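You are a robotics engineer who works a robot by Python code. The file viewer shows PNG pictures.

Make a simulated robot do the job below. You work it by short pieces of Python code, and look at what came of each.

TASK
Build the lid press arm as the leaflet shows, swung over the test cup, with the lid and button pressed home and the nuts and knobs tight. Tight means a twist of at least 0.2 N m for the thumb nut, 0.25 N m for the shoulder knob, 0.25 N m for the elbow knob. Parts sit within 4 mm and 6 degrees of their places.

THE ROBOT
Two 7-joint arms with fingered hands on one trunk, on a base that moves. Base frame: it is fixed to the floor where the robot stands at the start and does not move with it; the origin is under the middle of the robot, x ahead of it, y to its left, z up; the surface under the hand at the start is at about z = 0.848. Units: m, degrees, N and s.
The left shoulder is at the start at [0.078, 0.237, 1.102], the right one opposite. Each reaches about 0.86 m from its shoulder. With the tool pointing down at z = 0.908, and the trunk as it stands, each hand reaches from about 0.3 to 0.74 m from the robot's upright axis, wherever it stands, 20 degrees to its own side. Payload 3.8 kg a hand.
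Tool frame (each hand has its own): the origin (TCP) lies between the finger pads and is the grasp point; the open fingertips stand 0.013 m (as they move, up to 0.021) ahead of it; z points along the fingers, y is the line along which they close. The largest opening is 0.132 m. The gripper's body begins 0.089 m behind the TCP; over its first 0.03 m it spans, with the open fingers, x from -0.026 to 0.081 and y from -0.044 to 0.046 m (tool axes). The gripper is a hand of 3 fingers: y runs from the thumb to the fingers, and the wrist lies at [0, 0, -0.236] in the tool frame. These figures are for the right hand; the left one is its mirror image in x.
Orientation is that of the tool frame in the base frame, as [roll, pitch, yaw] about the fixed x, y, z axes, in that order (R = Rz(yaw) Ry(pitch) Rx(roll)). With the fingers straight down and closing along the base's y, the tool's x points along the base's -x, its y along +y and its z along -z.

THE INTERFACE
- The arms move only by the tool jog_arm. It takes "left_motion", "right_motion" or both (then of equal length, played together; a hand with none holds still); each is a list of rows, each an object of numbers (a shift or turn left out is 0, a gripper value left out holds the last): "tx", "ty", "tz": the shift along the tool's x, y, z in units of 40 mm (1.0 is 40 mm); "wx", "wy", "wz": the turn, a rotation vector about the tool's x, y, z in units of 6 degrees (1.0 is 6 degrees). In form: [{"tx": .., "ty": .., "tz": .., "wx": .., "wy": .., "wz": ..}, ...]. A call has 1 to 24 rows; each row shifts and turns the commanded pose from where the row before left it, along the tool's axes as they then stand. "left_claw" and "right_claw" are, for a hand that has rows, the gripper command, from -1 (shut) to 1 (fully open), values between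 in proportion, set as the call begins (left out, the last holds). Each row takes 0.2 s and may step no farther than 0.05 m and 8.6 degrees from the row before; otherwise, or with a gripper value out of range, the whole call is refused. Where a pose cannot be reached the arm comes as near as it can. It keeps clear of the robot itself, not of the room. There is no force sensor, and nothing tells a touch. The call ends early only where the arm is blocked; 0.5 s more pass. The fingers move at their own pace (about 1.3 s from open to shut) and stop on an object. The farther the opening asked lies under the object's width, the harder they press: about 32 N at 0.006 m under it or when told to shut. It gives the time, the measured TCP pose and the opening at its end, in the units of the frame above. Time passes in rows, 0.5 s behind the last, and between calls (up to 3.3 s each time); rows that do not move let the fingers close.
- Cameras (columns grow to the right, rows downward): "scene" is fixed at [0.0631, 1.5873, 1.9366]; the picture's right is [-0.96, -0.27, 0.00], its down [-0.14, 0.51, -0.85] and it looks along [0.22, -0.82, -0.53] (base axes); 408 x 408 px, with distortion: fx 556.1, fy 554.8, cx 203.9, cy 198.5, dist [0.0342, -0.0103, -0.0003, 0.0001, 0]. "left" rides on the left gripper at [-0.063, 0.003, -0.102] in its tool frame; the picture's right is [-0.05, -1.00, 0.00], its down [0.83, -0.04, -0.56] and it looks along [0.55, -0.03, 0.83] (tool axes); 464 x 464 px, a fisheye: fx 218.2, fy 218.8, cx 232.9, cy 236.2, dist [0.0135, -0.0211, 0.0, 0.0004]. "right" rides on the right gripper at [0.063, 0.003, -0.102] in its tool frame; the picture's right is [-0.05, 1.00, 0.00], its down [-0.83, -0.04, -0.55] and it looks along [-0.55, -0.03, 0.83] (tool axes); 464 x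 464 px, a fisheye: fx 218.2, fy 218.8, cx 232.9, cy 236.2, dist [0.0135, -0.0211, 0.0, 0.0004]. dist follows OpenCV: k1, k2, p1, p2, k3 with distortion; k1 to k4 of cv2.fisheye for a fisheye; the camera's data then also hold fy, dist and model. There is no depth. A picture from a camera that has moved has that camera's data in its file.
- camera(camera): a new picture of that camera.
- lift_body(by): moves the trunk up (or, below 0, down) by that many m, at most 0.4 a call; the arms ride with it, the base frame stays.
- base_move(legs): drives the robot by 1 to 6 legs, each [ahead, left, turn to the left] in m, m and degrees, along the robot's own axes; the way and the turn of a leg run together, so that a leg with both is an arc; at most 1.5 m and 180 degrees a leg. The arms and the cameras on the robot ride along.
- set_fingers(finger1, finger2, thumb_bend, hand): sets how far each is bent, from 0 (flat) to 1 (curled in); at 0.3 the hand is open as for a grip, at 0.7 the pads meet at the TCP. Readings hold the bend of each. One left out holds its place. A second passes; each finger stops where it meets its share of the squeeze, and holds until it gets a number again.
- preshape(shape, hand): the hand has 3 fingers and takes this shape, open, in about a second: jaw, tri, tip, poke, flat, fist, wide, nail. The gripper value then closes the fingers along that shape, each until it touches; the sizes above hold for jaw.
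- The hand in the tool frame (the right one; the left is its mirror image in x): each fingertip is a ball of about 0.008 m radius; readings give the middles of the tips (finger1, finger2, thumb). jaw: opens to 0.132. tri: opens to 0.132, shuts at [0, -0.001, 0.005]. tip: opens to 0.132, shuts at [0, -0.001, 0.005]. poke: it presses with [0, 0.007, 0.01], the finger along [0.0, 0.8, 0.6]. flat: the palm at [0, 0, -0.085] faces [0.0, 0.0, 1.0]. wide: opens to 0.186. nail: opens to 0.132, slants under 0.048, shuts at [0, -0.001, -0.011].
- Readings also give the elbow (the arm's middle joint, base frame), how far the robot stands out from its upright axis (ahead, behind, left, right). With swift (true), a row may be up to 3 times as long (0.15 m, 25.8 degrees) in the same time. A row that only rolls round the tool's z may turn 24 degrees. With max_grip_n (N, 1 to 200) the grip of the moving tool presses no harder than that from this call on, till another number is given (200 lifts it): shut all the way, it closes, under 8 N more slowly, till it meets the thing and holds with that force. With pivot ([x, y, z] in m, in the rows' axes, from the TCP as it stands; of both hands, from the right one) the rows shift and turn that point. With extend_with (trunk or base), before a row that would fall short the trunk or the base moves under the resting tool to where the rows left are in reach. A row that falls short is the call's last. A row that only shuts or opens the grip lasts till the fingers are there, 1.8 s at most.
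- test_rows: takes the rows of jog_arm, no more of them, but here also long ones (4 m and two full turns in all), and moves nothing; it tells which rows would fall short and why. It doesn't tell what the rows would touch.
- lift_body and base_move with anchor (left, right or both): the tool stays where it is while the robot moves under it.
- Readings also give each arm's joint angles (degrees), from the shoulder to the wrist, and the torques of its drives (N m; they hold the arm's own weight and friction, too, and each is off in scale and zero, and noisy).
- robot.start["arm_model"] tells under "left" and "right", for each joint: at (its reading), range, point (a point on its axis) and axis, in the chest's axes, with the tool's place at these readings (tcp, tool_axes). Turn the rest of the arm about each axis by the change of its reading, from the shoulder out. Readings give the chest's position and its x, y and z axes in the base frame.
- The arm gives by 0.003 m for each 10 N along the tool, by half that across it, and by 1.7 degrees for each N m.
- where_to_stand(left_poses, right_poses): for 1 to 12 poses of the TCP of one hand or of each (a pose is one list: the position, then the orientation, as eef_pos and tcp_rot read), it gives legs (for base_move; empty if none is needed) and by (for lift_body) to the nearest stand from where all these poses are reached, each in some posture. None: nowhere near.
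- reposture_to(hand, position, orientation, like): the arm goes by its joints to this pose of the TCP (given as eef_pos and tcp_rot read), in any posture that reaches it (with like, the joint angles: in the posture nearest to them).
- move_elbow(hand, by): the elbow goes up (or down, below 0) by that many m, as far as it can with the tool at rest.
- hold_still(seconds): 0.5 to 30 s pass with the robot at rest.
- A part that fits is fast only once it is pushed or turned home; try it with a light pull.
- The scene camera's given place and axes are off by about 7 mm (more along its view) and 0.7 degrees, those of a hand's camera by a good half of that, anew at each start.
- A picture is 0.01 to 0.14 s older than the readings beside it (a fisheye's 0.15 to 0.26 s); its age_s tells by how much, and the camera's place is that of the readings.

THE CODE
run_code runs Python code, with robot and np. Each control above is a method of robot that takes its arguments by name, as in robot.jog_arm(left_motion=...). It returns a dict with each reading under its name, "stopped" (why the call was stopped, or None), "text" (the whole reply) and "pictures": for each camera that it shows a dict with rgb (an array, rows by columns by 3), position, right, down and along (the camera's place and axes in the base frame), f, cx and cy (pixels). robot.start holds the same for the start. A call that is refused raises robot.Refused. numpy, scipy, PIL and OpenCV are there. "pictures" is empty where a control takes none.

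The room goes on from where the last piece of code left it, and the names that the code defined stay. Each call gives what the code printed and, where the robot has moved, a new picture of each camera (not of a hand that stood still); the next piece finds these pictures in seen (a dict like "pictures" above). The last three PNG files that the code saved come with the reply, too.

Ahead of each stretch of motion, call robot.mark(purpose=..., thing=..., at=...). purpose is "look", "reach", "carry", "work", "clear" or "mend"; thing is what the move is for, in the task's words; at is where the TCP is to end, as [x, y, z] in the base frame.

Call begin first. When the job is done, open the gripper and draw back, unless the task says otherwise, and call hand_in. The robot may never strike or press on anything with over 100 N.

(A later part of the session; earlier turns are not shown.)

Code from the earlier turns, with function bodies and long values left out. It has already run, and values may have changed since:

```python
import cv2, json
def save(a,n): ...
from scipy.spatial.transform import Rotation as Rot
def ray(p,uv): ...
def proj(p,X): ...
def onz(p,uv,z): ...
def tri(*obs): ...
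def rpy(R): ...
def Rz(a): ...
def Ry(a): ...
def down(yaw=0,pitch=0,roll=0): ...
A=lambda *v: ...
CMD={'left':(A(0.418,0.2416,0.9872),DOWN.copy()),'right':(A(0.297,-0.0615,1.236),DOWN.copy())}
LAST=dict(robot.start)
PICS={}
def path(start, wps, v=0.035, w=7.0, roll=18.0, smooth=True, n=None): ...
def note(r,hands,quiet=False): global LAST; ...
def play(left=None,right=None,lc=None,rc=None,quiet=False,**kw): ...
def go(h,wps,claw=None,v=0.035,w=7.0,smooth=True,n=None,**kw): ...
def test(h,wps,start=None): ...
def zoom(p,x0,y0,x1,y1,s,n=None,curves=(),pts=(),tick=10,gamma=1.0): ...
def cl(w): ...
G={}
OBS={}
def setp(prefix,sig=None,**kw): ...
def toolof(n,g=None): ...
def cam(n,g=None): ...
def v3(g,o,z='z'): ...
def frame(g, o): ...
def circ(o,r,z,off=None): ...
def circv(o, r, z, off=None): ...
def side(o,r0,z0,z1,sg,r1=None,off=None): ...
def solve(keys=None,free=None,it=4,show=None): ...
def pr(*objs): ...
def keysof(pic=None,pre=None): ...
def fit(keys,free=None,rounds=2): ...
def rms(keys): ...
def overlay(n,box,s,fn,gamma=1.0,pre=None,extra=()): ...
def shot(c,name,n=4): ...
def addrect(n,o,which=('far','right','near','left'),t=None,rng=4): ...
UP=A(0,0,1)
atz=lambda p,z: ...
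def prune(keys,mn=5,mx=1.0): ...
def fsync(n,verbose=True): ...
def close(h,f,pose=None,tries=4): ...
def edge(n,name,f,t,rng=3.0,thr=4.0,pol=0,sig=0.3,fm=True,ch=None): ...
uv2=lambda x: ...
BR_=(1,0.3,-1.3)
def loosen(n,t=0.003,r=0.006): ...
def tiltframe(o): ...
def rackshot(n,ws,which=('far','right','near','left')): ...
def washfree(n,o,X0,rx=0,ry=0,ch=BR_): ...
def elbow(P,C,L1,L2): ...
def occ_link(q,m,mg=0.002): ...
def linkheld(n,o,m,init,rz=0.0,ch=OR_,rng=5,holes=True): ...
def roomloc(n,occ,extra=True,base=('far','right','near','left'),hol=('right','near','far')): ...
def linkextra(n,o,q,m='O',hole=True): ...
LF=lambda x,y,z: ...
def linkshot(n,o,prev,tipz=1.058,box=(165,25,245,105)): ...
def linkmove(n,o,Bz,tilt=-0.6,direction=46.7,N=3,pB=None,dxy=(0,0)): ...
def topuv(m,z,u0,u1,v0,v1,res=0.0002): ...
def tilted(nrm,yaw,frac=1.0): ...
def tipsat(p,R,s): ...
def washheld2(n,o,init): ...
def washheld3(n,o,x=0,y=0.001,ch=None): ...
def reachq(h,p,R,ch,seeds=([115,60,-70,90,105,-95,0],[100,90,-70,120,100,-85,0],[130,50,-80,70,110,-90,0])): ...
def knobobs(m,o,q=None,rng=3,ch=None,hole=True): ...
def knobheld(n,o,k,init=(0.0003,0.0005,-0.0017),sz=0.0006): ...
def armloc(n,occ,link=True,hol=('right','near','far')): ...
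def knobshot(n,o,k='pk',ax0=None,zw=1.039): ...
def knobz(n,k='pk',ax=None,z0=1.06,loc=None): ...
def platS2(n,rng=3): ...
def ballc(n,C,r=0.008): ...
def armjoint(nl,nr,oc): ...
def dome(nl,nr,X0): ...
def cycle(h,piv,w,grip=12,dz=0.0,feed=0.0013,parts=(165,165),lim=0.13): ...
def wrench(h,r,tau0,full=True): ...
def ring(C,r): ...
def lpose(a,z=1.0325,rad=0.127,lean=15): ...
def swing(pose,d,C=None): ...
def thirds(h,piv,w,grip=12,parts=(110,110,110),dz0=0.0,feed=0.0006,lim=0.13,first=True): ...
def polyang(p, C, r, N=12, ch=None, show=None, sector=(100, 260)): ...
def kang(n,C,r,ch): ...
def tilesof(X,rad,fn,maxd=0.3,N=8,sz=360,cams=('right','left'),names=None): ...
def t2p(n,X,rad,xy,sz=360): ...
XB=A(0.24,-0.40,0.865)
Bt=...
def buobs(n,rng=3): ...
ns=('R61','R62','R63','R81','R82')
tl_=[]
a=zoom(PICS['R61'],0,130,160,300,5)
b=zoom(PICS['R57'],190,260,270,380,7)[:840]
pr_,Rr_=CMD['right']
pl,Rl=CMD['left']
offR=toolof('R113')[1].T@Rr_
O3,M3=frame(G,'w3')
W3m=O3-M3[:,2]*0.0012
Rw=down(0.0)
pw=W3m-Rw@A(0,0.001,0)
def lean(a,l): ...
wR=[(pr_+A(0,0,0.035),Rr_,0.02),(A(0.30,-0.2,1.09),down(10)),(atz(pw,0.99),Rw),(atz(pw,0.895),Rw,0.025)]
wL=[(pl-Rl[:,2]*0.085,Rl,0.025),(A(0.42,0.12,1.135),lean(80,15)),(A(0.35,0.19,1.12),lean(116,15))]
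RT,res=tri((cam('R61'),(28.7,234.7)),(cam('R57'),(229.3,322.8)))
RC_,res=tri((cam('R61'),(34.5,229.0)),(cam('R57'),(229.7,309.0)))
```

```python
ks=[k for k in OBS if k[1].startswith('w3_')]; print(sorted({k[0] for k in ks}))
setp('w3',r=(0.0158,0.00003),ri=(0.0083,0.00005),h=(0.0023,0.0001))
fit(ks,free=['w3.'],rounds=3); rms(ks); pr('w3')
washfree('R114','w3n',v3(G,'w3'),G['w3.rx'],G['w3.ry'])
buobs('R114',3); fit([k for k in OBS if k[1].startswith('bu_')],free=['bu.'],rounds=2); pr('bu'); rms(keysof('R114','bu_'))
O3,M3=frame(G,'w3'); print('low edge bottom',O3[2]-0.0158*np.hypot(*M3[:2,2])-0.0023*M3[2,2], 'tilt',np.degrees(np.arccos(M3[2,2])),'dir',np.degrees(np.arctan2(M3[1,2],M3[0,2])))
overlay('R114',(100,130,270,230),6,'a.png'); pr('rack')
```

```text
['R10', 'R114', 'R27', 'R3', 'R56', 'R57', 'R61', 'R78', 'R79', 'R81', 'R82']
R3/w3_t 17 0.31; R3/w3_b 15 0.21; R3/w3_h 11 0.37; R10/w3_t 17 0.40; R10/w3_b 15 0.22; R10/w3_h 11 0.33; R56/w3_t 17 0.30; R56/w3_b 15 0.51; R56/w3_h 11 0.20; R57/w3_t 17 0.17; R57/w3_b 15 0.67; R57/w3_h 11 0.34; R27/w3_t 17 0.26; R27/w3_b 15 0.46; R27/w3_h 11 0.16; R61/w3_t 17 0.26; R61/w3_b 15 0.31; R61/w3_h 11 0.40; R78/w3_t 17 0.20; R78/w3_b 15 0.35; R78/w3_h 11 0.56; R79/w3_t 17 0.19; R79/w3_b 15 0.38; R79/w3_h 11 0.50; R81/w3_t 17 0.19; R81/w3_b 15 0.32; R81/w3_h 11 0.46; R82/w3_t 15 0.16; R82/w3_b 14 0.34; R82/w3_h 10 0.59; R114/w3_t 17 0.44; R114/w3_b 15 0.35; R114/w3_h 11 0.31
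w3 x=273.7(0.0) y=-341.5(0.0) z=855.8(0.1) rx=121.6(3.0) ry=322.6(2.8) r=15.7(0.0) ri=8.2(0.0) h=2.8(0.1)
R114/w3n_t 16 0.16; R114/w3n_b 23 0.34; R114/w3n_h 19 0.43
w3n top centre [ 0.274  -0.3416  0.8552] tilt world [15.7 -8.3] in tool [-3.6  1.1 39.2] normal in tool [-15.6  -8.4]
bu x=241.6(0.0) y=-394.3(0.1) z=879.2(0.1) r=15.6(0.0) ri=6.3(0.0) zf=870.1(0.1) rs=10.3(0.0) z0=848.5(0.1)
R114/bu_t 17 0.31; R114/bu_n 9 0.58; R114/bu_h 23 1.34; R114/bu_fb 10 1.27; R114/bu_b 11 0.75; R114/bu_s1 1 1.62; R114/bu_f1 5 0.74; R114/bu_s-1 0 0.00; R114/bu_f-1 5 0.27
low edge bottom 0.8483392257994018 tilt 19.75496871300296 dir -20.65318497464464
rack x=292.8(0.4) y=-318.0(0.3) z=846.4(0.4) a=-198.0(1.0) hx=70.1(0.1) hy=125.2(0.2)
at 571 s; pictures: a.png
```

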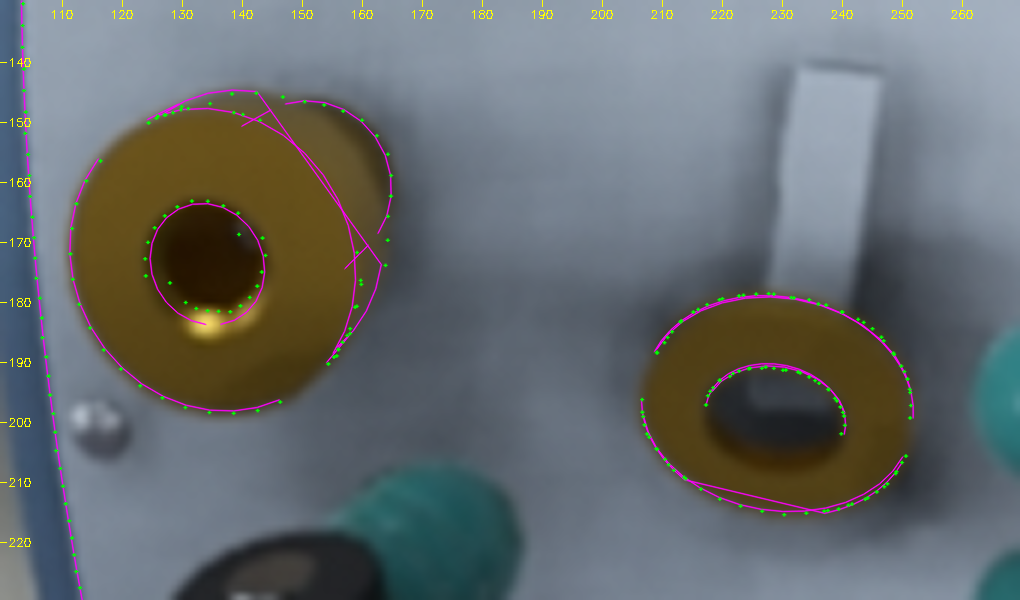

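```python
fsync('R114'); W3m=O3-M3[:,2]*0.0012; Rw=CMD['right'][1]; pw=W3m-toolof('R114')[1]@A(0,0.001,0)
robot.mark(purpose='reach',thing='last washer',at=[float(v) for v in atz(pw,0.8625)])
r=go('right',[(atz(pw,0.882),Rw,0.012),(atz(pw,0.868),Rw,0.008),(atz(pw,0.8625),Rw,0.003)],smooth=False)
rackshot('R115',['w3']); print(LAST['right_joint torques'],LAST['right_fingertips'])
zoom(PICS['R115'],100,130,320,290,4.5,'b.png')
```

```text
sync R114 true-cmd [-2.91 -0.16 -0.62] [-0.25  0.17 -0.45]
right t=572.2 pos [ 0.2735 -0.3425  0.8621] err mm [ 0.2 -0.1 -0.4] rot err [ 0.   0.3 -0.6] w 0.0414 q [103.8, 109.8, -88.7, 143.6, 92.8, -71.8, -37.9] tau [4.87, 3.61, 4.85, -0.15, -0.03, -0.09, 0.01]
R115/rack_far 31 0.57; R115/rack_right 37 1.27; R115/rack_near 50 0.17; R115/rack_left 32 0.07; R115/w3_t 17 0.63; R115/w3_b 15 0.77; R115/w3_h 11 0.39
pR115 tx=-0.7(0.0) ty=-1.7(0.1) tz=-0.7(0.1) rx=-2.6(0.6) ry=0.8(0.8) rz=0.1(0.7)
tcp [ 0.273  -0.3418  0.862 ] w3 mid in tool [-0.3  0.5  7.3] normal [-0.315 -0.12  -0.942]
[5.31, 4.36, 4.95, -0.46, 0.04, -0.11, -0.04] [[0.0116, 0.0294, 0.005], [-0.0121, 0.0279, 0.0059], [0.0006, -0.0302, 0.0039]]
at 573 s; pictures: scene, right, a.png, b.png
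```

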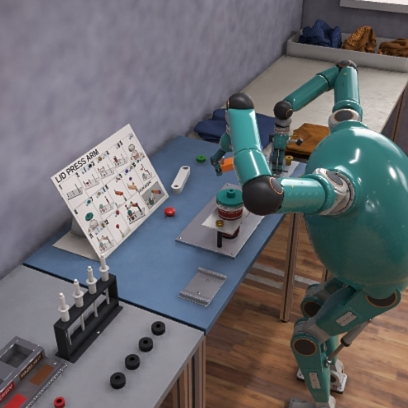

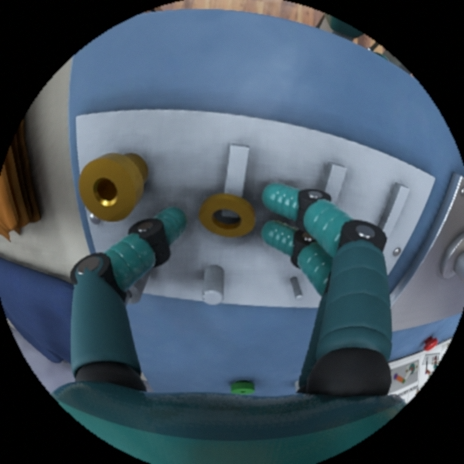

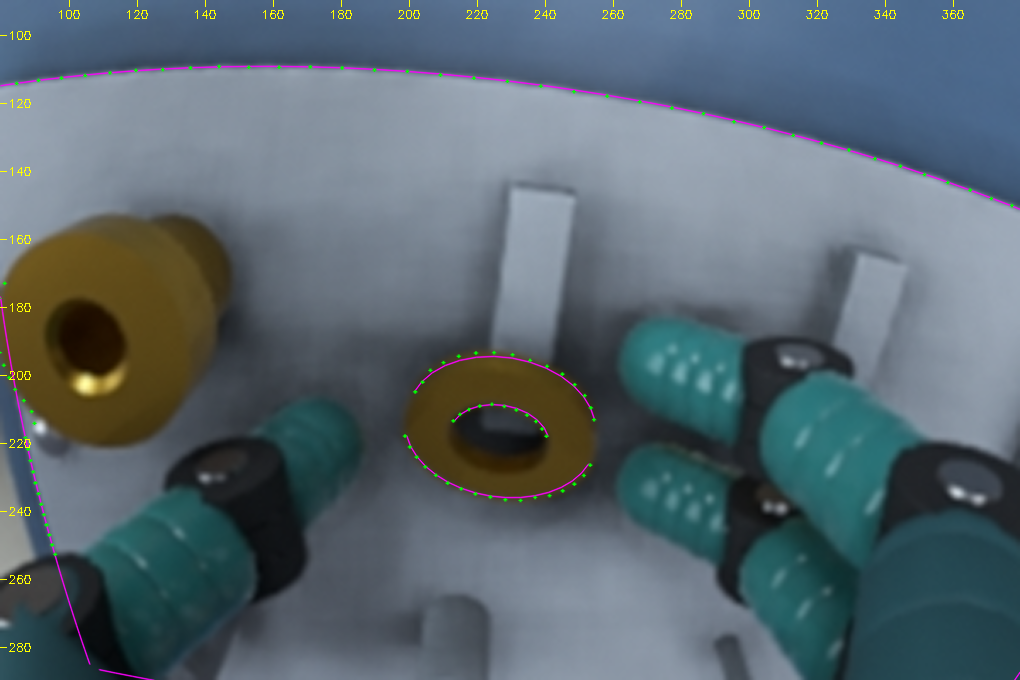

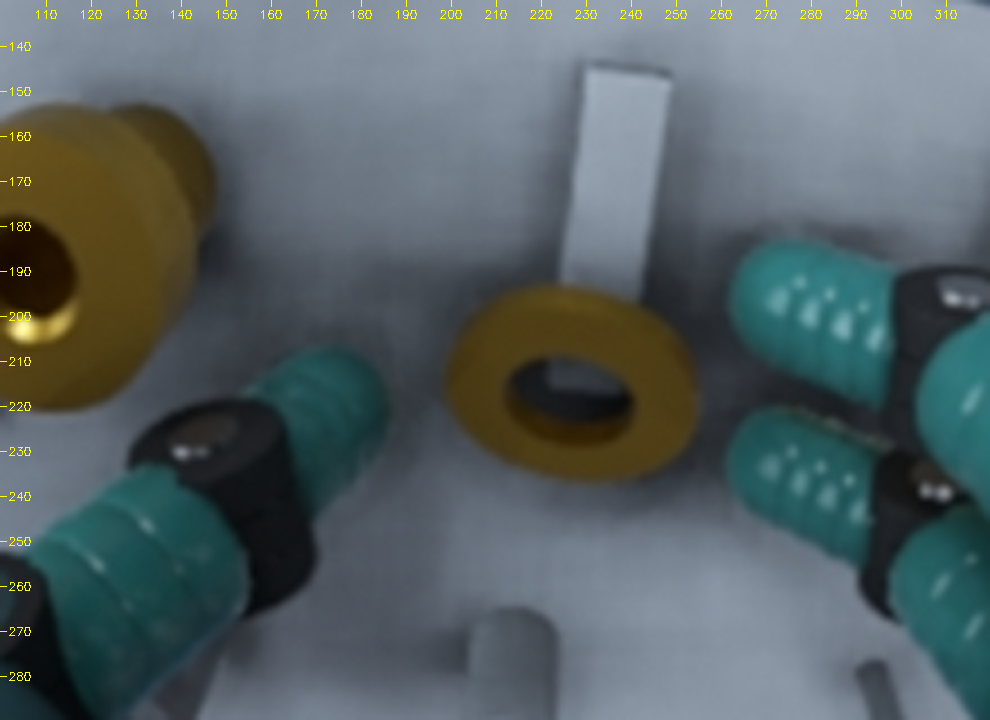

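```python
p0,Rw=CMD['right']; p1=p0-A(0,0,0.0011)
r=close('right',8,pose=(p1,Rw))
shot('right','R116'); loosen('R116'); PICS['R116']['occ']=[]; addrect('R116','rack',('far','right','near','left'),rng=4,t=np.linspace(0.01,0.99,50)); ks=keysof('R116'); fit(ks,free=['pR116.'],rounds=3); prune(ks); solve(keysof('R116'),free=['pR116.'])
washfree('R116','w3g',v3(G,'w3'),G['w3.rx'],G['w3.ry']); overlay('R116',(150,150,310,280),6,'a.png',pre='w3g')
```

```text
right t=575.8 pos [ 0.2738 -0.3426  0.862 ] err mm [ 0.5 -0.2  0.6] rot err [ 0.   0.2 -0.6] w 0.016 q [103.8, 109.8, -88.7, 143.5, 92.8, -71.8, -37.9] tau [4.35, 4.06, 4.15, -0.5, -0.06, -0.38, -0.05]
tips [[0.0125, 0.0175, 0.0052], [-0.012, 0.0134, 0.0041], [0.0005, -0.0131, 0.0035]]
R116/w3g_t 9 1.18; R116/w3g_b 8 2.43; R116/w3g_h 8 1.49
w3g top centre [ 0.2527 -0.34    0.8835] tilt world [ 52.2 -22.1] in tool [ 20.6   1.8 -21.7] normal in tool [-52.4 -21.7]
at 576 s; pictures: scene, right, a.png
```

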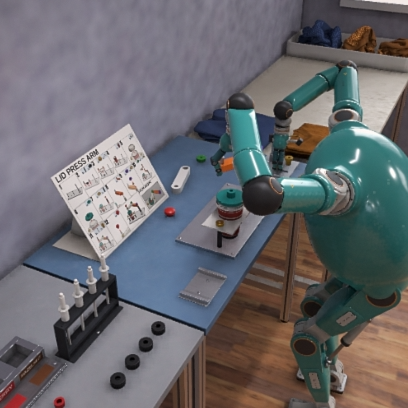

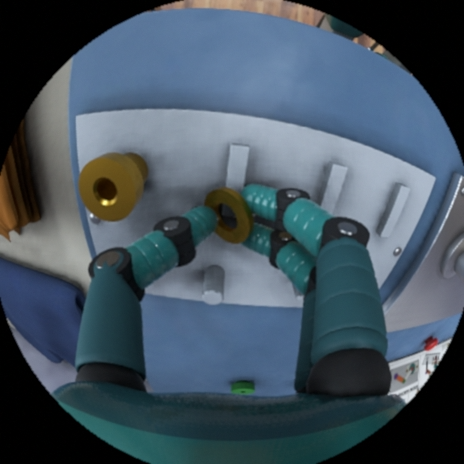

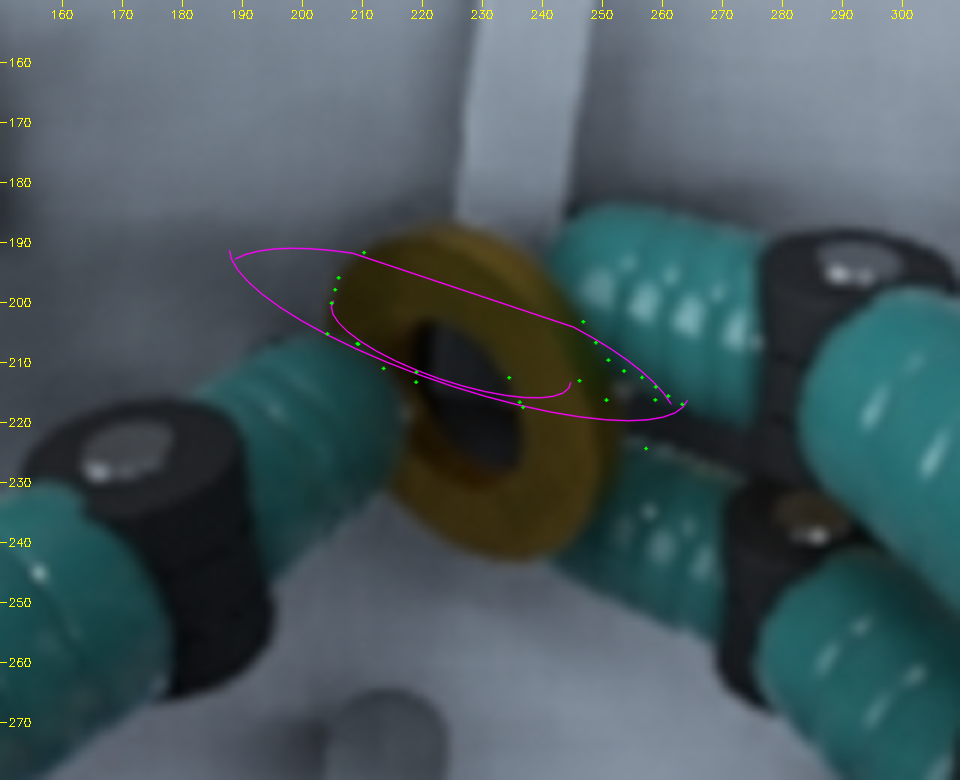

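```python
def washany(n,o,X0,nrm,ch=BR_,rngs=(5,3,2),tt=None,tb=None,th=None):
    for k in keysof(n,o+'_'): del OBS[k]
    nrm=np.array(nrm,float)/np.linalg.norm(nrm); ax=np.cross(UP,nrm); ax=ax/np.linalg.norm(ax)*np.arccos(nrm[2])
    setp(o,x=(X0[0],0.004),y=(X0[1],0.004),z=(X0[2],0.003),rx=(ax[0],0.4),ry=(ax[1],0.4),r=(0.0158,0.00003),ri=(0.0083,0.00005),h=(0.0025,0.00005)); tiltframe(o)
    oc=PICS[n].get('occ',[]); PICS[n]['occ']=[]
    for r_ in rngs:
        edge(n,o+'_t',circv(o,o+'.r',-0.0002),np.arange(95,266,7.) if tt is None else tt,rng=r_,ch=ch,fm=False)
        edge(n,o+'_b',circv(o,o+'.r',lambda g:-g[o+'.h']),np.arange(-85,86,7.) if tb is None else tb,rng=r_,ch=ch,fm=False)
        edge(n,o+'_h',circv(o,o+'.ri',0),np.arange(-80,81,10.) if th is None else th,rng=r_,ch=ch,fm=False)
        fit(keysof(n,o+'_'),free=[o+'.'],rounds=3)
    PICS[n]['occ']=oc; rms(keysof(n,o+'_'))
    p,T_=toolof(n); O,M=frame(G,o); print(o,'top centre',O.round(4),'normal',M[:,2].round(3),'tilt %.1f'%np.degrees(np.arccos(M[2,2])),'in tool',(T_.T@(O-p)*1e3).round(1),'normal in tool',(T_.T@M[:,2]).round(3))
    return O,M
O,M=washany('R116','w3g',onz(cam('R116'),(227.5,216),0.860),(0.15,-0.7,0.7),tt=np.r_[np.arange(95,130,7.),np.arange(225,266,7.)])
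p,T_=toolof('R116'); tp=[p+T_@A(*t) for t in LAST['right_fingertips']]
print('tips in washer frame',[(M.T@(t-O)*1e3).round(1) for t in tp]); print('lowest',O[2]-0.0158*np.hypot(*M[:2,2])-0.0025*M[2,2])
overlay('R116',(170,160,290,270),8,'a.png',pre='w3g',gamma=0.7)
```

```text
R116/w3g_t 11 0.21; R116/w3g_b 25 0.54; R116/w3g_h 17 0.62
w3g top centre [ 0.2705 -0.3422  0.8596] normal [-0.026 -0.603  0.797] tilt 37.1 in tool [ 2.8 -0.1  2.2] normal in tool [ 0.022 -0.606 -0.795]
tips in washer frame [array([ -9.8,  12.4, -12.9]), array([ 14.7,   9.3, -10. ]), array([  2.2, -11.2,   6.8])]
lowest 0.8481026471846347
at 576 s; pictures: a.png
```

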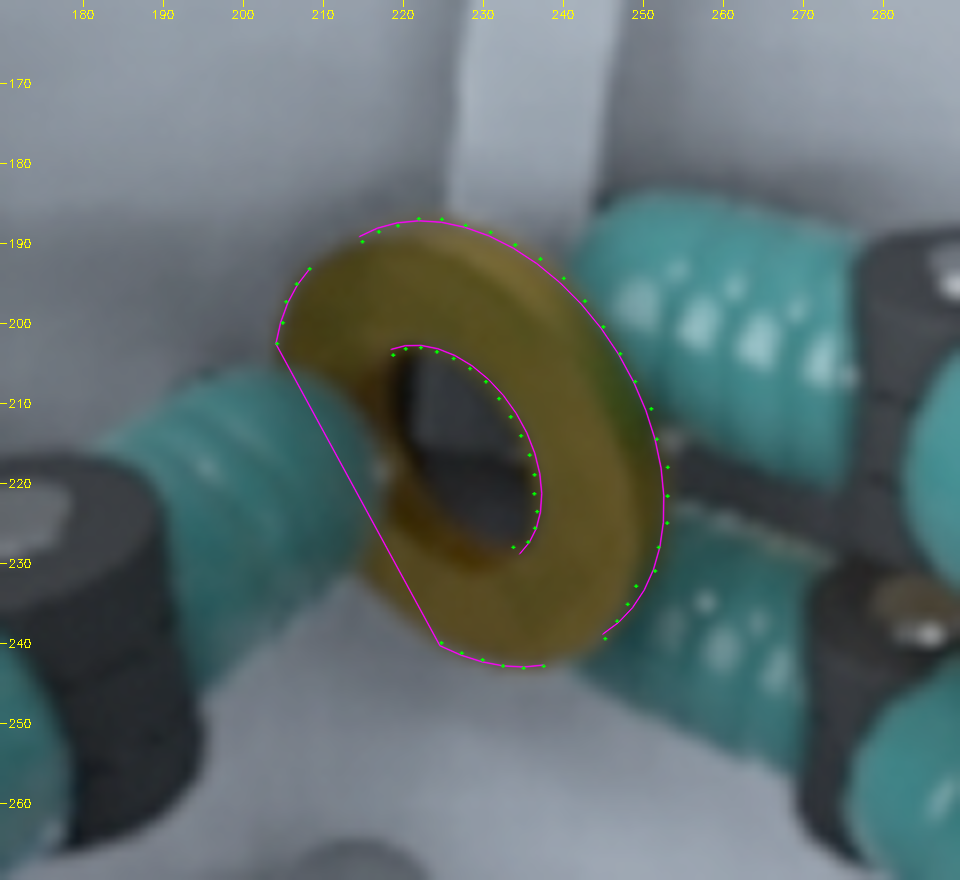

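```python
tl_=[]
for n in ('R62','R63','R78','R79','R80','R81','R82','R83'):
    p_,T_=toolof(n); print(n,p_.round(4),rpy(T_).round(1),PICS[n].get('tips'))
    a=zoom(PICS[n],150,150,310,290,2.2,tick=0); cv2.putText(a,n,(5,20),0,0.6,(255,255,0),1); tl_.append(a)
save(np.vstack([np.hstack(tl_[:4]),np.hstack(tl_[4:])]),'a.png')
print([k for k in G if k.endswith('.rx') and k[0] in 'hw' and k.split('.')[0]+'.ri' in G])
for o in sorted({k.split('.')[0] for k in G if k.endswith('.rx') and k[0] in 'hw' and k.split('.')[0]+'.ri' in G}): pr(o)
```

```text
R62 [ 0.264  -0.2815  0.8754] [-179.4   -0.3  168.6] [[0.0124, 0.0287, 0.0061], [-0.0116, 0.0279, 0.0047], [-0.0003, -0.0295, 0.0044]]
R63 [ 0.2643 -0.2819  0.8919] [-179.4   -0.3  168.7] [[0.0119, 0.0189, 0.0045], [-0.0116, 0.0196, 0.005], [0.0, -0.0212, 0.0043]]
R78 [ 0.2804 -0.2461  0.8755] [173.1 -23.   98.3] [[0.0121, 0.0307, 0.0053], [-0.0119, 0.0295, 0.0048], [-0.0003, -0.0317, 0.0039]]
R79 [ 0.2799 -0.2418  0.8929] [173.2 -22.9  98.3] [[0.0123, 0.0134, 0.0038], [-0.0123, 0.016, 0.0037], [-0.0001, -0.0165, 0.0027]]
R80 [ 0.2797 -0.2402  0.8934] [173.1 -22.9  98.3] [[0.0123, 0.0134, 0.0038], [-0.0123, 0.016, 0.0037], [-0.0001, -0.0165, 0.0027]]
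R81 [ 0.279  -0.2278  0.8729] [-179.8    0.4   78.7] [[0.0123, 0.0134, 0.0038], [-0.0123, 0.016, 0.0037], [-0.0001, -0.0165, 0.0027]]
R82 [ 0.2749 -0.2275  0.8774] [-179.7   -0.1  168.8] [[0.012, 0.0296, 0.0057], [-0.0122, 0.0288, 0.0053], [0.0, -0.0299, 0.0041]]
R83 [ 0.3287 -0.0934  1.074 ] [-179.3   -0.1  120.1] [[0.0116, 0.0199, 0.0049], [-0.0115, 0.021, 0.0056], [-0.0002, -0.0185, 0.0039]]
['w1.rx', 'w2.rx', 'w3.rx', 'hw.rx', 'hw64.rx', 'hw65.rx', 'hw66.rx', 'wf.rx', 'hw79.rx', 'hw80.rx', 'hw81.rx', 'w4.rx', 'hw83.rx', 'hw84.rx', 'w3n.rx', 'w3g.rx']
hw x=-0.2(0.4) y=0.4(0.1) z=2.3(0.7) rx=0.9(9.9) ry=18.2(14.3) r=15.8(0.0) ri=8.3(0.1) h=2.3(0.1)
hw64 x=-0.6(0.4) y=0.3(0.1) z=2.2(0.8) rx=-2.0(10.3) ry=13.8(14.8) r=15.8(0.0) ri=8.3(0.1) h=2.4(0.1)
hw65 x=-1.0(0.4) y=0.3(0.1) z=2.9(0.8) rx=-26.9(11.5) ry=-16.2(15.7) r=15.8(0.0) ri=8.5(0.1) h=2.3(0.1)
hw66 x=1.3(0.7) y=0.4(0.1) z=-3.8(1.2) rx=269.5(12.2) ry=288.9(14.7) r=15.8(0.0) ri=9.0(0.1) h=2.2(0.1)
hw79 x=-3.6(0.5) y=-5.0(0.1) z=11.0(1.0) rx=-296.2(12.2) ry=58.0(12.0) r=15.8(0.0) ri=8.8(0.1) h=2.2(0.1)
hw80 x=-2.3(0.3) y=-4.3(0.1) z=9.9(0.6) rx=-265.4(12.1) ry=61.3(9.8) r=15.8(0.0) ri=8.1(0.1) h=2.4(0.1)
hw81 x=-2.3(0.3) y=-4.2(0.1) z=9.9(0.6) rx=-282.1(11.3) ry=31.6(9.8) r=15.8(0.0) ri=8.1(0.1) h=2.5(0.1)
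hw83 x=0.5(0.3) y=1.6(0.1) z=1.7(0.5) rx=-0.7(11.5) ry=0.7(11.2) r=15.9(0.0) ri=8.1(0.0) h=2.5(0.1)
hw84 x=-0.8(0.3) y=1.4(0.1) z=2.7(0.5) rx=-13.5(11.7) ry=22.3(11.0) r=15.7(0.0) ri=8.6(0.1) h=2.2(0.1)
w1 x=280.9(0.0) y=-236.4(0.1) z=858.3(0.1) rx=475.7(9.1) ry=-85.1(8.3) r=15.7(0.0) ri=8.3(0.1) h=2.2(0.2)
w2 x=264.6(0.0) y=-281.5(0.0) z=859.0(0.1) rx=-5.3(10.4) ry=29.0(7.8) r=15.8(0.0) ri=8.0(0.1) h=1.9(0.2)
w3 x=273.7(0.0) y=-341.5(0.0) z=855.8(0.1) rx=121.6(3.0) ry=322.6(2.8) r=15.7(0.0) ri=8.2(0.0) h=2.8(0.1)
w3g x=270.5(0.2) y=-342.2(0.1) z=859.6(0.4) rx=647.5(10.3) ry=-28.3(8.7) r=15.8(0.0) ri=8.1(0.0) h=2.6(0.0)
w3n x=274.0(0.3) y=-341.6(0.1) z=855.2(0.7) rx=147.0(9.6) ry=278.0(12.5) r=15.9(0.0) ri=8.2(0.0) h=2.3(0.0)
w4 x=274.3(0.3) y=-229.1(0.1) z=859.1(0.7) rx=22.7(13.3) ry=-14.9(13.8) r=15.8(0.1) ri=8.3(0.1) h=2.3(0.1)
wf x=329.0(0.1) y=-94.6(0.2) z=1014.9(0.4) rx=-39.7(16.8) ry=-57.1(13.5) r=15.9(0.0) ri=8.3(0.0) h=2.3(0.0)
at 576 s; pictures: a.png
```

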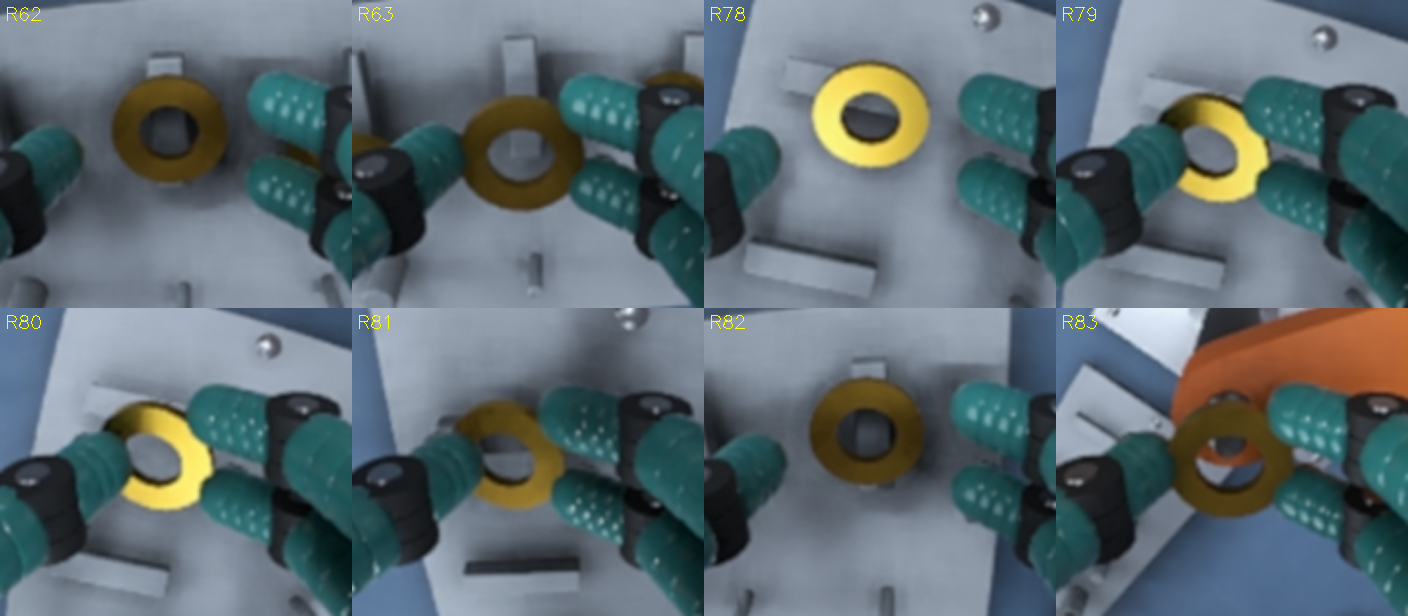

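```python
p0,Rw=CMD['right']
robot.mark(purpose='mend',thing='last washer (let it settle after it tipped up in the fingers)',at=[float(v) for v in p0+A(0,0,0.002)])
r=play(right=[(p0+A(0,0,0.001),Rw),(p0+A(0,0,0.002),Rw)],rc=cl(0.044))
def rackloc(n):
    shot('right',n); loosen(n); PICS[n]['occ']=[]; addrect(n,'rack',('far','right','near','left'),rng=4,t=np.linspace(0.01,0.99,50)); ks=keysof(n,'rack'); fit(ks,free=['p'+n+'.'],rounds=3); prune(ks); solve(keysof(n,'rack'),free=['p'+n+'.']); print(n,'tcp',toolof(n)[0].round(4))
rackloc('R117'); zoom(PICS['R117'],150,130,310,280,6,'a.png',gamma=0.8)
```

```text
right t=576.7 pos [ 0.2744 -0.3402  0.8644] err mm [1.1 2.2 1. ] rot err [ 0.   0.3 -0.5] w 0.0321 q [103.8, 110.0, -88.6, 143.6, 93.0, -72.0, -38.2] tau [5.22, 3.26, 4.9, -0.43, 0.06, -0.06, -0.01]
R117 tcp [ 0.2729 -0.3429  0.863 ]
at 577 s; pictures: scene, right, a.png
```

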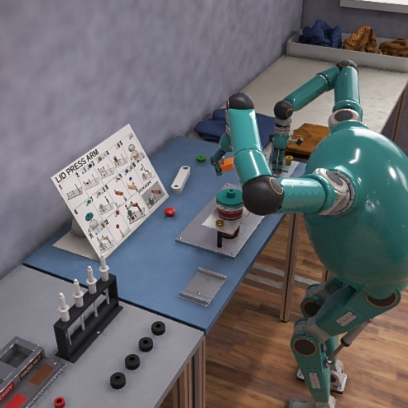

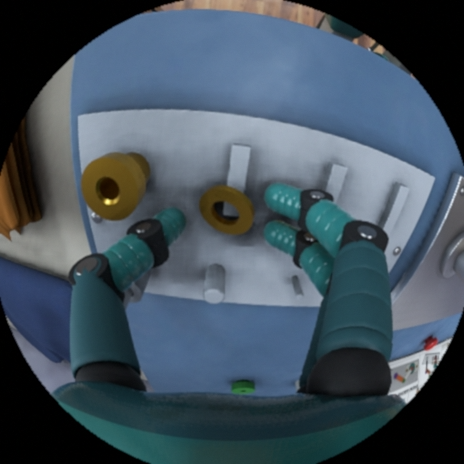

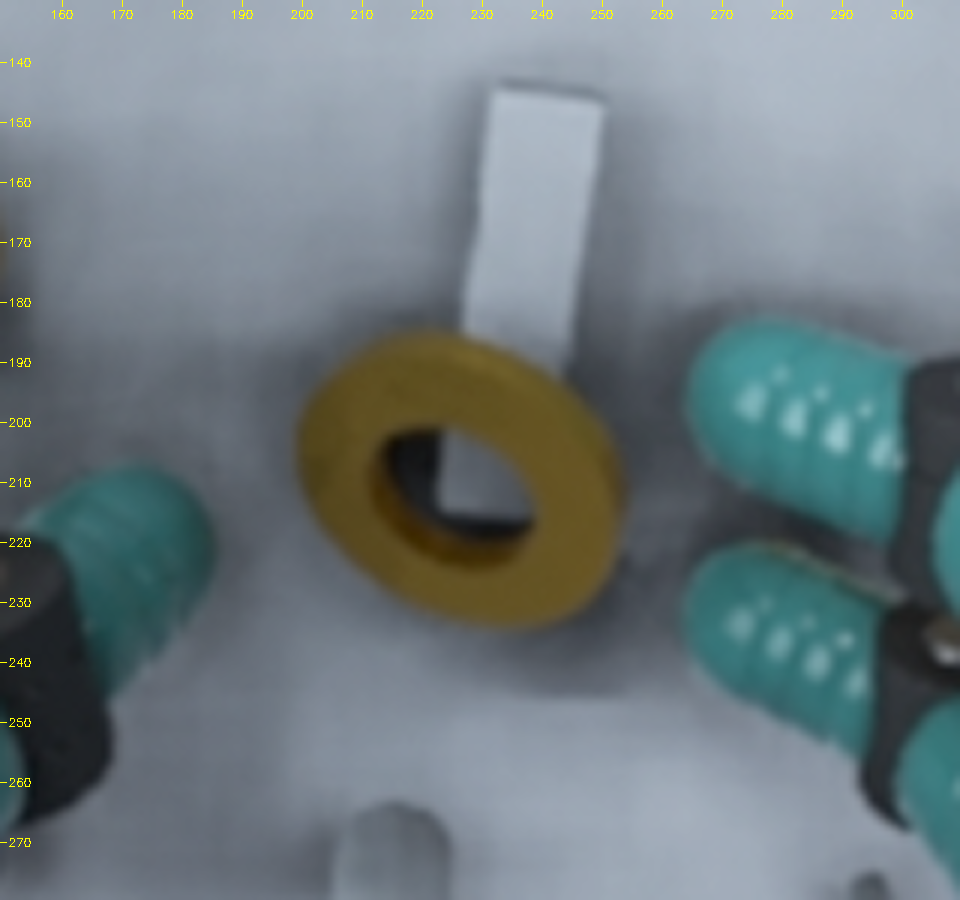

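```python
O,M=washany('R117','w5',onz(cam('R117'),(226,211),0.857),(0.2,-0.35,0.9))
print('lowest',O[2]-0.0158*np.hypot(*M[:2,2])-0.0025*M[2,2],'low dir',np.degrees(np.arctan2(M[1,2],M[0,2])))
overlay('R117',(170,130,290,270),7,'a.png',pre='w5',gamma=0.8)
c=cam('R117')
for uv in ((231.8,145),(250,146.8),(223,215.3)): print(onz(c,uv,0.8567).round(4))
c=cam('R114')
for uv in ((232.7,141),(246.5,142.5)): print(onz(c,uv,0.8567).round(4))
print(LAST['right_fingertips'],LAST['right_width'],LAST['right_bend'])
```

```text
R117/w5_t 25 0.18; R117/w5_b 25 0.53; R117/w5_h 17 0.41
w5 top centre [ 0.2696 -0.3431  0.857 ] normal [ 0.169 -0.35   0.922] tilt 22.8 in tool [ 3.3 -0.2  6. ] normal in tool [-0.171 -0.35  -0.921]
lowest 0.8485420745934621 low dir -64.2589526165581
[ 0.2329 -0.3368  0.8567]
[ 0.2343 -0.3281  0.8567]
[ 0.2712 -0.3443  0.8567]
[ 0.2333 -0.3361  0.8567]
[ 0.2348 -0.3276  0.8567]
[[0.0113, 0.0297, 0.0049], [-0.0117, 0.0298, 0.0053], [-0.0001, -0.0306, 0.0039]] 0.0445 [0.57, 0.57, 0.57]
at 577 s; pictures: a.png
```

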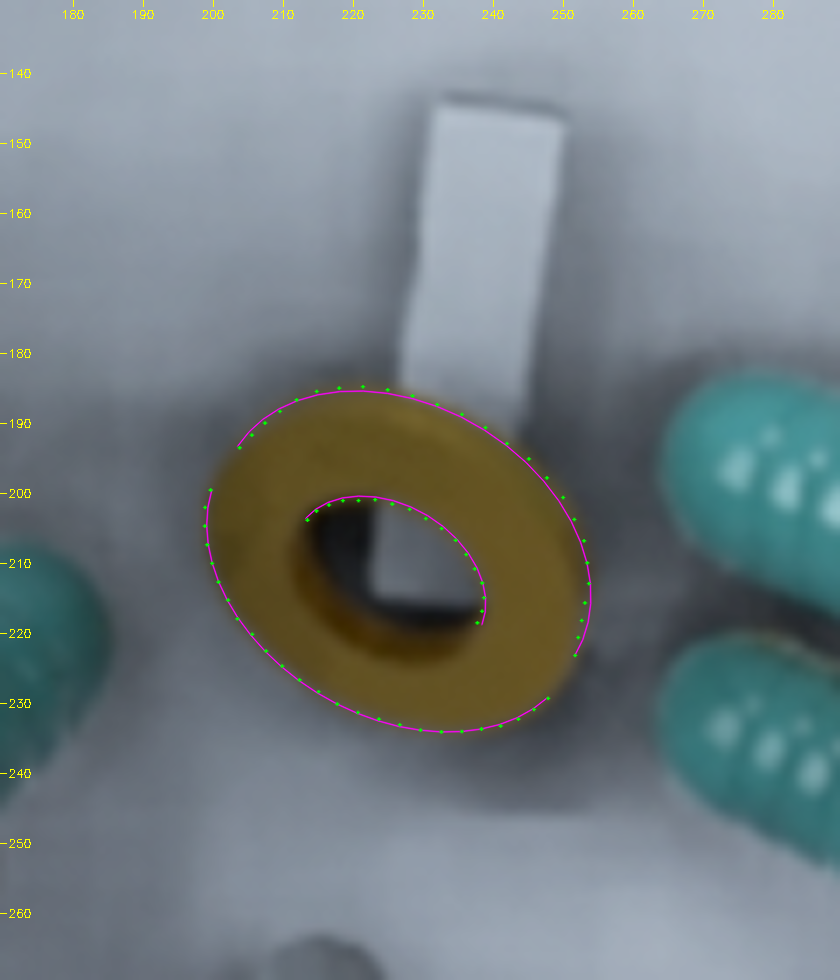

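```python
fsync('R117'); p0,Rw=CMD['right']
robot.mark(purpose='mend',thing='last washer (take it with the nails)',at=[float(v) for v in atz(p0,0.892)])
r=go('right',[(atz(p0,0.892),Rw)],v=0.018)
r=robot.preshape(shape='nail',hand='right'); note(r,['right']); print(r['right_fingertips'],r['right_bend'],r['right_shape'])
r=play(right=[CMD['right']]*2,rc=cl(0.042)); 
rackloc('R118'); print(LAST['right_fingertips'],LAST['right_bend'],LAST['right_width'])
zoom(PICS['R118'],90,130,370,330,4,'a.png',gamma=0.8)
```

```text
sync R117 true-cmd [-0.41 -0.53 -0.43] [-0.14  0.03 -0.5 ]
right t=578.1 pos [ 0.2749 -0.3418  0.8921] err mm [2.  1.1 0.1] rot err [ 0.   0.2 -0.5] w 0.0445 q [106.8, 111.9, -85.0, 143.5, 98.6, -76.1, -39.8] tau [4.52, 3.37, 5.08, -0.98, 0.09, -0.13, -0.06]
right t=579.0 pos [ 0.2749 -0.3418  0.8917] err mm [ 2.   1.1 -0.3] rot err [ 0.   0.2 -0.5] w 0.1302 q [106.8, 111.8, -85.0, 143.4, 98.6, -76.0, -39.8] tau [4.47, 2.93, 4.91, -0.89, 0.04, -0.09, -0.03]
[[0.0122, 0.073, 0.0063], [-0.012, 0.0717, 0.0054], [0.0004, -0.0747, 0.0034]] [0.31, 0.31, 0.32] nail
right t=582.0 pos [ 0.2749 -0.3418  0.8917] err mm [ 2.   1.1 -0.3] rot err [ 0.   0.2 -0.5] w 0.0411 q [106.8, 111.8, -85.0, 143.4, 98.6, -76.0, -39.8] tau [4.58, 3.17, 4.84, -0.95, 0.07, -0.09, -0.04]
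R118 tcp [ 0.2728 -0.3426  0.8912]
[[0.0125, 0.0296, -0.0108], [-0.0126, 0.0277, -0.0117], [0.0009, -0.0296, -0.0118]] [0.62, 0.62, 0.44] 0.0409
at 583 s; pictures: scene, right, a.png
```

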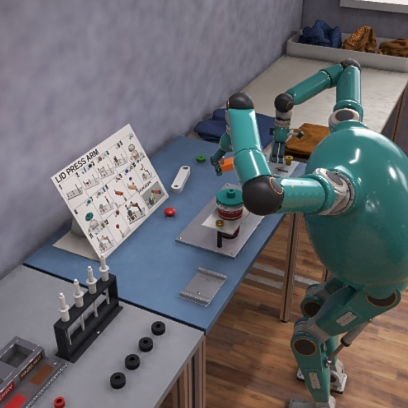

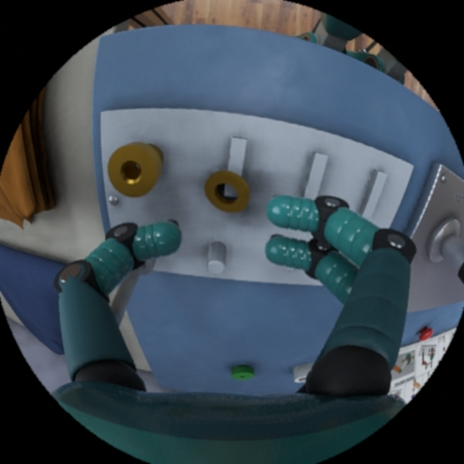

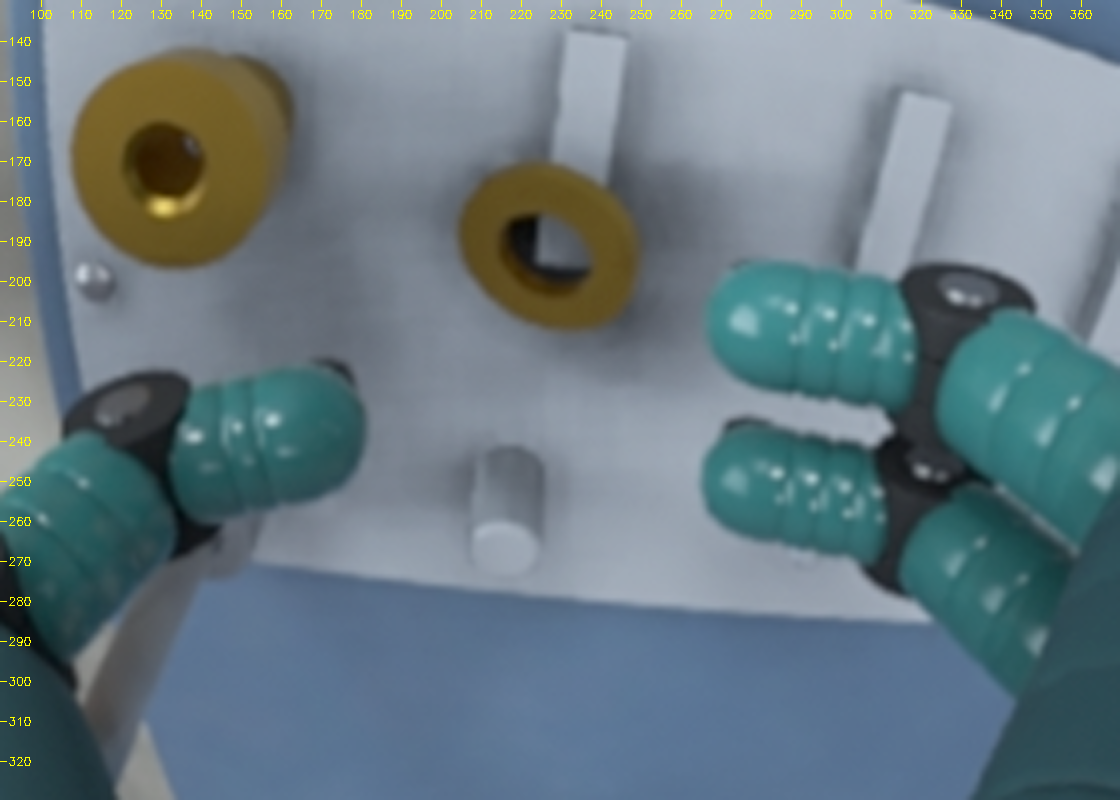

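```python
c1,c2=cam('R118'),cam('R117')
print('sleeve peg top',tri((c1,(215.7,266.3)),(cam('R115'),(212,297.5)),(cam('R61'),(120.7,201.5))))
save(np.hstack([zoom(PICS['R115'],190,250,330,320,5),zoom(PICS['R118'],190,230,330,300,5)]),'b.png')
print('thin peg base',onz(cam('R115'),(293,279),0.848).round(4))
p,T_=toolof('R118')
def ontool(n,uv,x):
    p,T_=toolof(n); c=cam(n); o=T_.T@(c['position']-p); d=T_.T@ray(c,uv)[0]; return (o+d*(x-o[0])/d[0])*1e3
print('thumb distal knuckle',ontool('R118',(120,230),0.011).round(1),'mid knuckle',ontool('R118',(74,271),0.012).round(1))
print('finger distal knuckle',ontool('R118',(332,203),0.023).round(1),'mid knuckle',ontool('R118',(395,240),0.024).round(1))
O5,M5=frame(G,'w5'); W5=O5-M5[:,2]*0.00125
yw=-63.0; Rn_=Rz(yw)@CMD['right'][1]; pw=W5-Rz(yw)@T_@A(0,0.001,0)
fsync('R118')
test('right',[(atz(pw,0.886),Rn_),(atz(pw,0.866),Rn_),(atz(pw,0.846),Rn_)])
im=topuv('R118',0.8567,0.25,0.42,-0.37,-0.19); save(im,'a.png'); print(uv2(pw))
```

```text
sleeve peg top (array([ 0.3217, -0.3547,  0.8704]), array([0.0007, 0.0003, 0.0005]))
thin peg base [ 0.3324 -0.2962  0.848 ]
thumb distal knuckle [ 11.  -50.  -18.7] mid knuckle [ 12.  -58.6 -49.5]
finger distal knuckle [ 23.   44.3 -27.2] mid knuckle [ 24.   55.8 -55.4]
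sync R118 true-cmd [-0.05  0.34 -0.83] [-0.17  0.08 -0.49]
every row is in reach
right fingertips at the last pose, as now bent (base frame): [[0.29, -0.319, 0.858], [0.3, -0.341, 0.858], [0.242, -0.356, 0.86]]
[ 0.3309 -0.2834  0.8558]
at 583 s; pictures: scene, b.png, a.png
```

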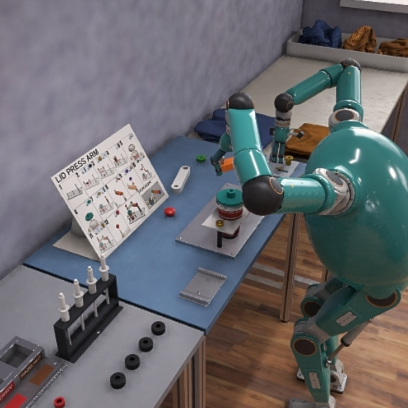

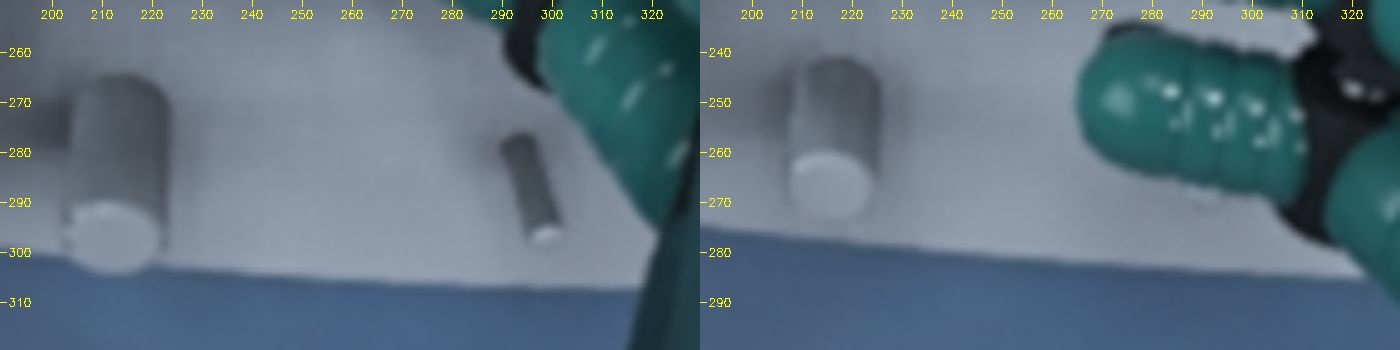

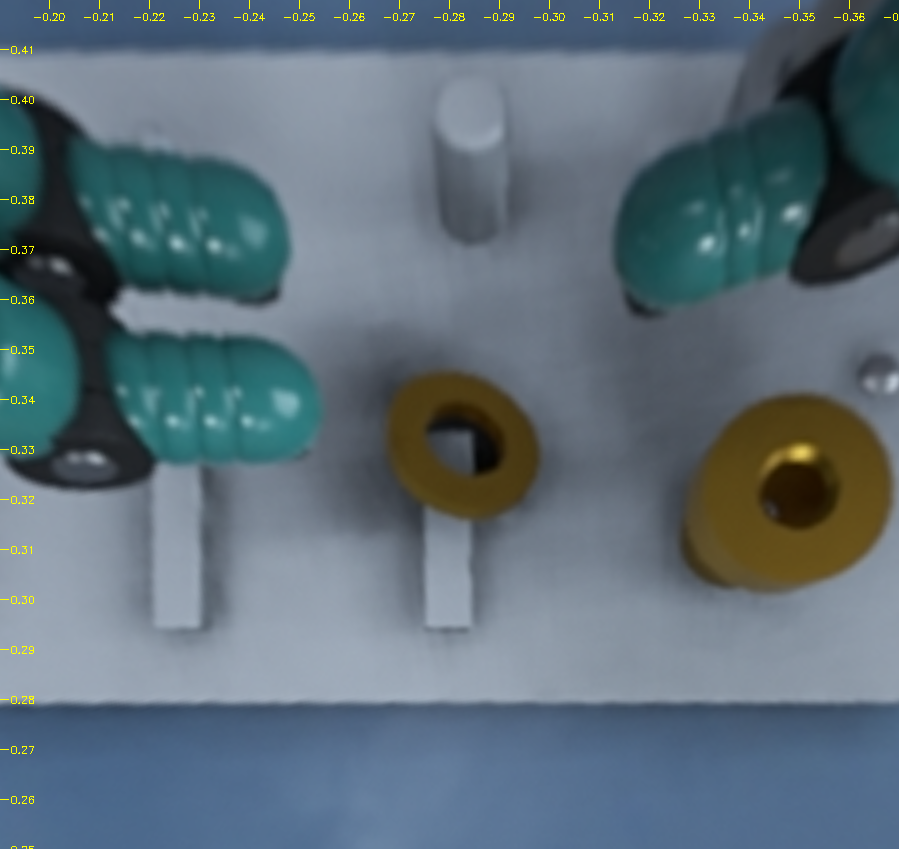

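```python
robot.mark(purpose='mend',thing='last washer (take it with the nails)',at=[float(v) for v in atz(pw,0.847)])
r=go('right',[(atz(pw,0.886),Rn_),(atz(pw,0.868),Rn_,0.009)],w=8.5)
rackloc('R119'); O,M=washany('R119','w6',frame(G,'w5')[0],M5[:,2],rngs=(3,2))
p,T_=toolof('R119'); print('w5 mid in tool',(T_.T@(W5-p)*1e3).round(1),LAST['right_joint torques'],LAST['right_fingertips'])
overlay('R119',(60,100,400,330),3.2,'a.png',gamma=0.8)
```

```text
right t=585.1 pos [ 0.2698 -0.3425  0.8694] err mm [1.3 0.7 1.4] rot err [ 0.1  0.2 -0.5] w 0.0409 q [99.9, 111.2, -83.4, 144.2, 94.6, -72.3, 24.2] tau [5.01, 3.97, 4.87, -0.73, 0.11, -0.1, -0.06]
pruned ('R119', 'rack_right') 30
pruned ('R119', 'rack_left') 0
R119 tcp [ 0.2696 -0.342   0.8687]
R119/w6_t 25 0.17; R119/w6_b 25 0.45; R119/w6_h 17 0.43
w6 top centre [ 0.2698 -0.3418  0.8566] normal [ 0.183 -0.331  0.926] tilt 22.2 in tool [ 0.1  0.4 12.1] normal in tool [-0.376  0.013 -0.926]
w5 mid in tool [-0.5 -0.5 12.9] [4.93, 4.92, 4.93, -0.45, 0.06, -0.09, -0.05] [[0.0125, 0.0296, -0.0108], [-0.0126, 0.0277, -0.0117], [0.0009, -0.0296, -0.0118]]
at 586 s; pictures: scene, right, a.png
```

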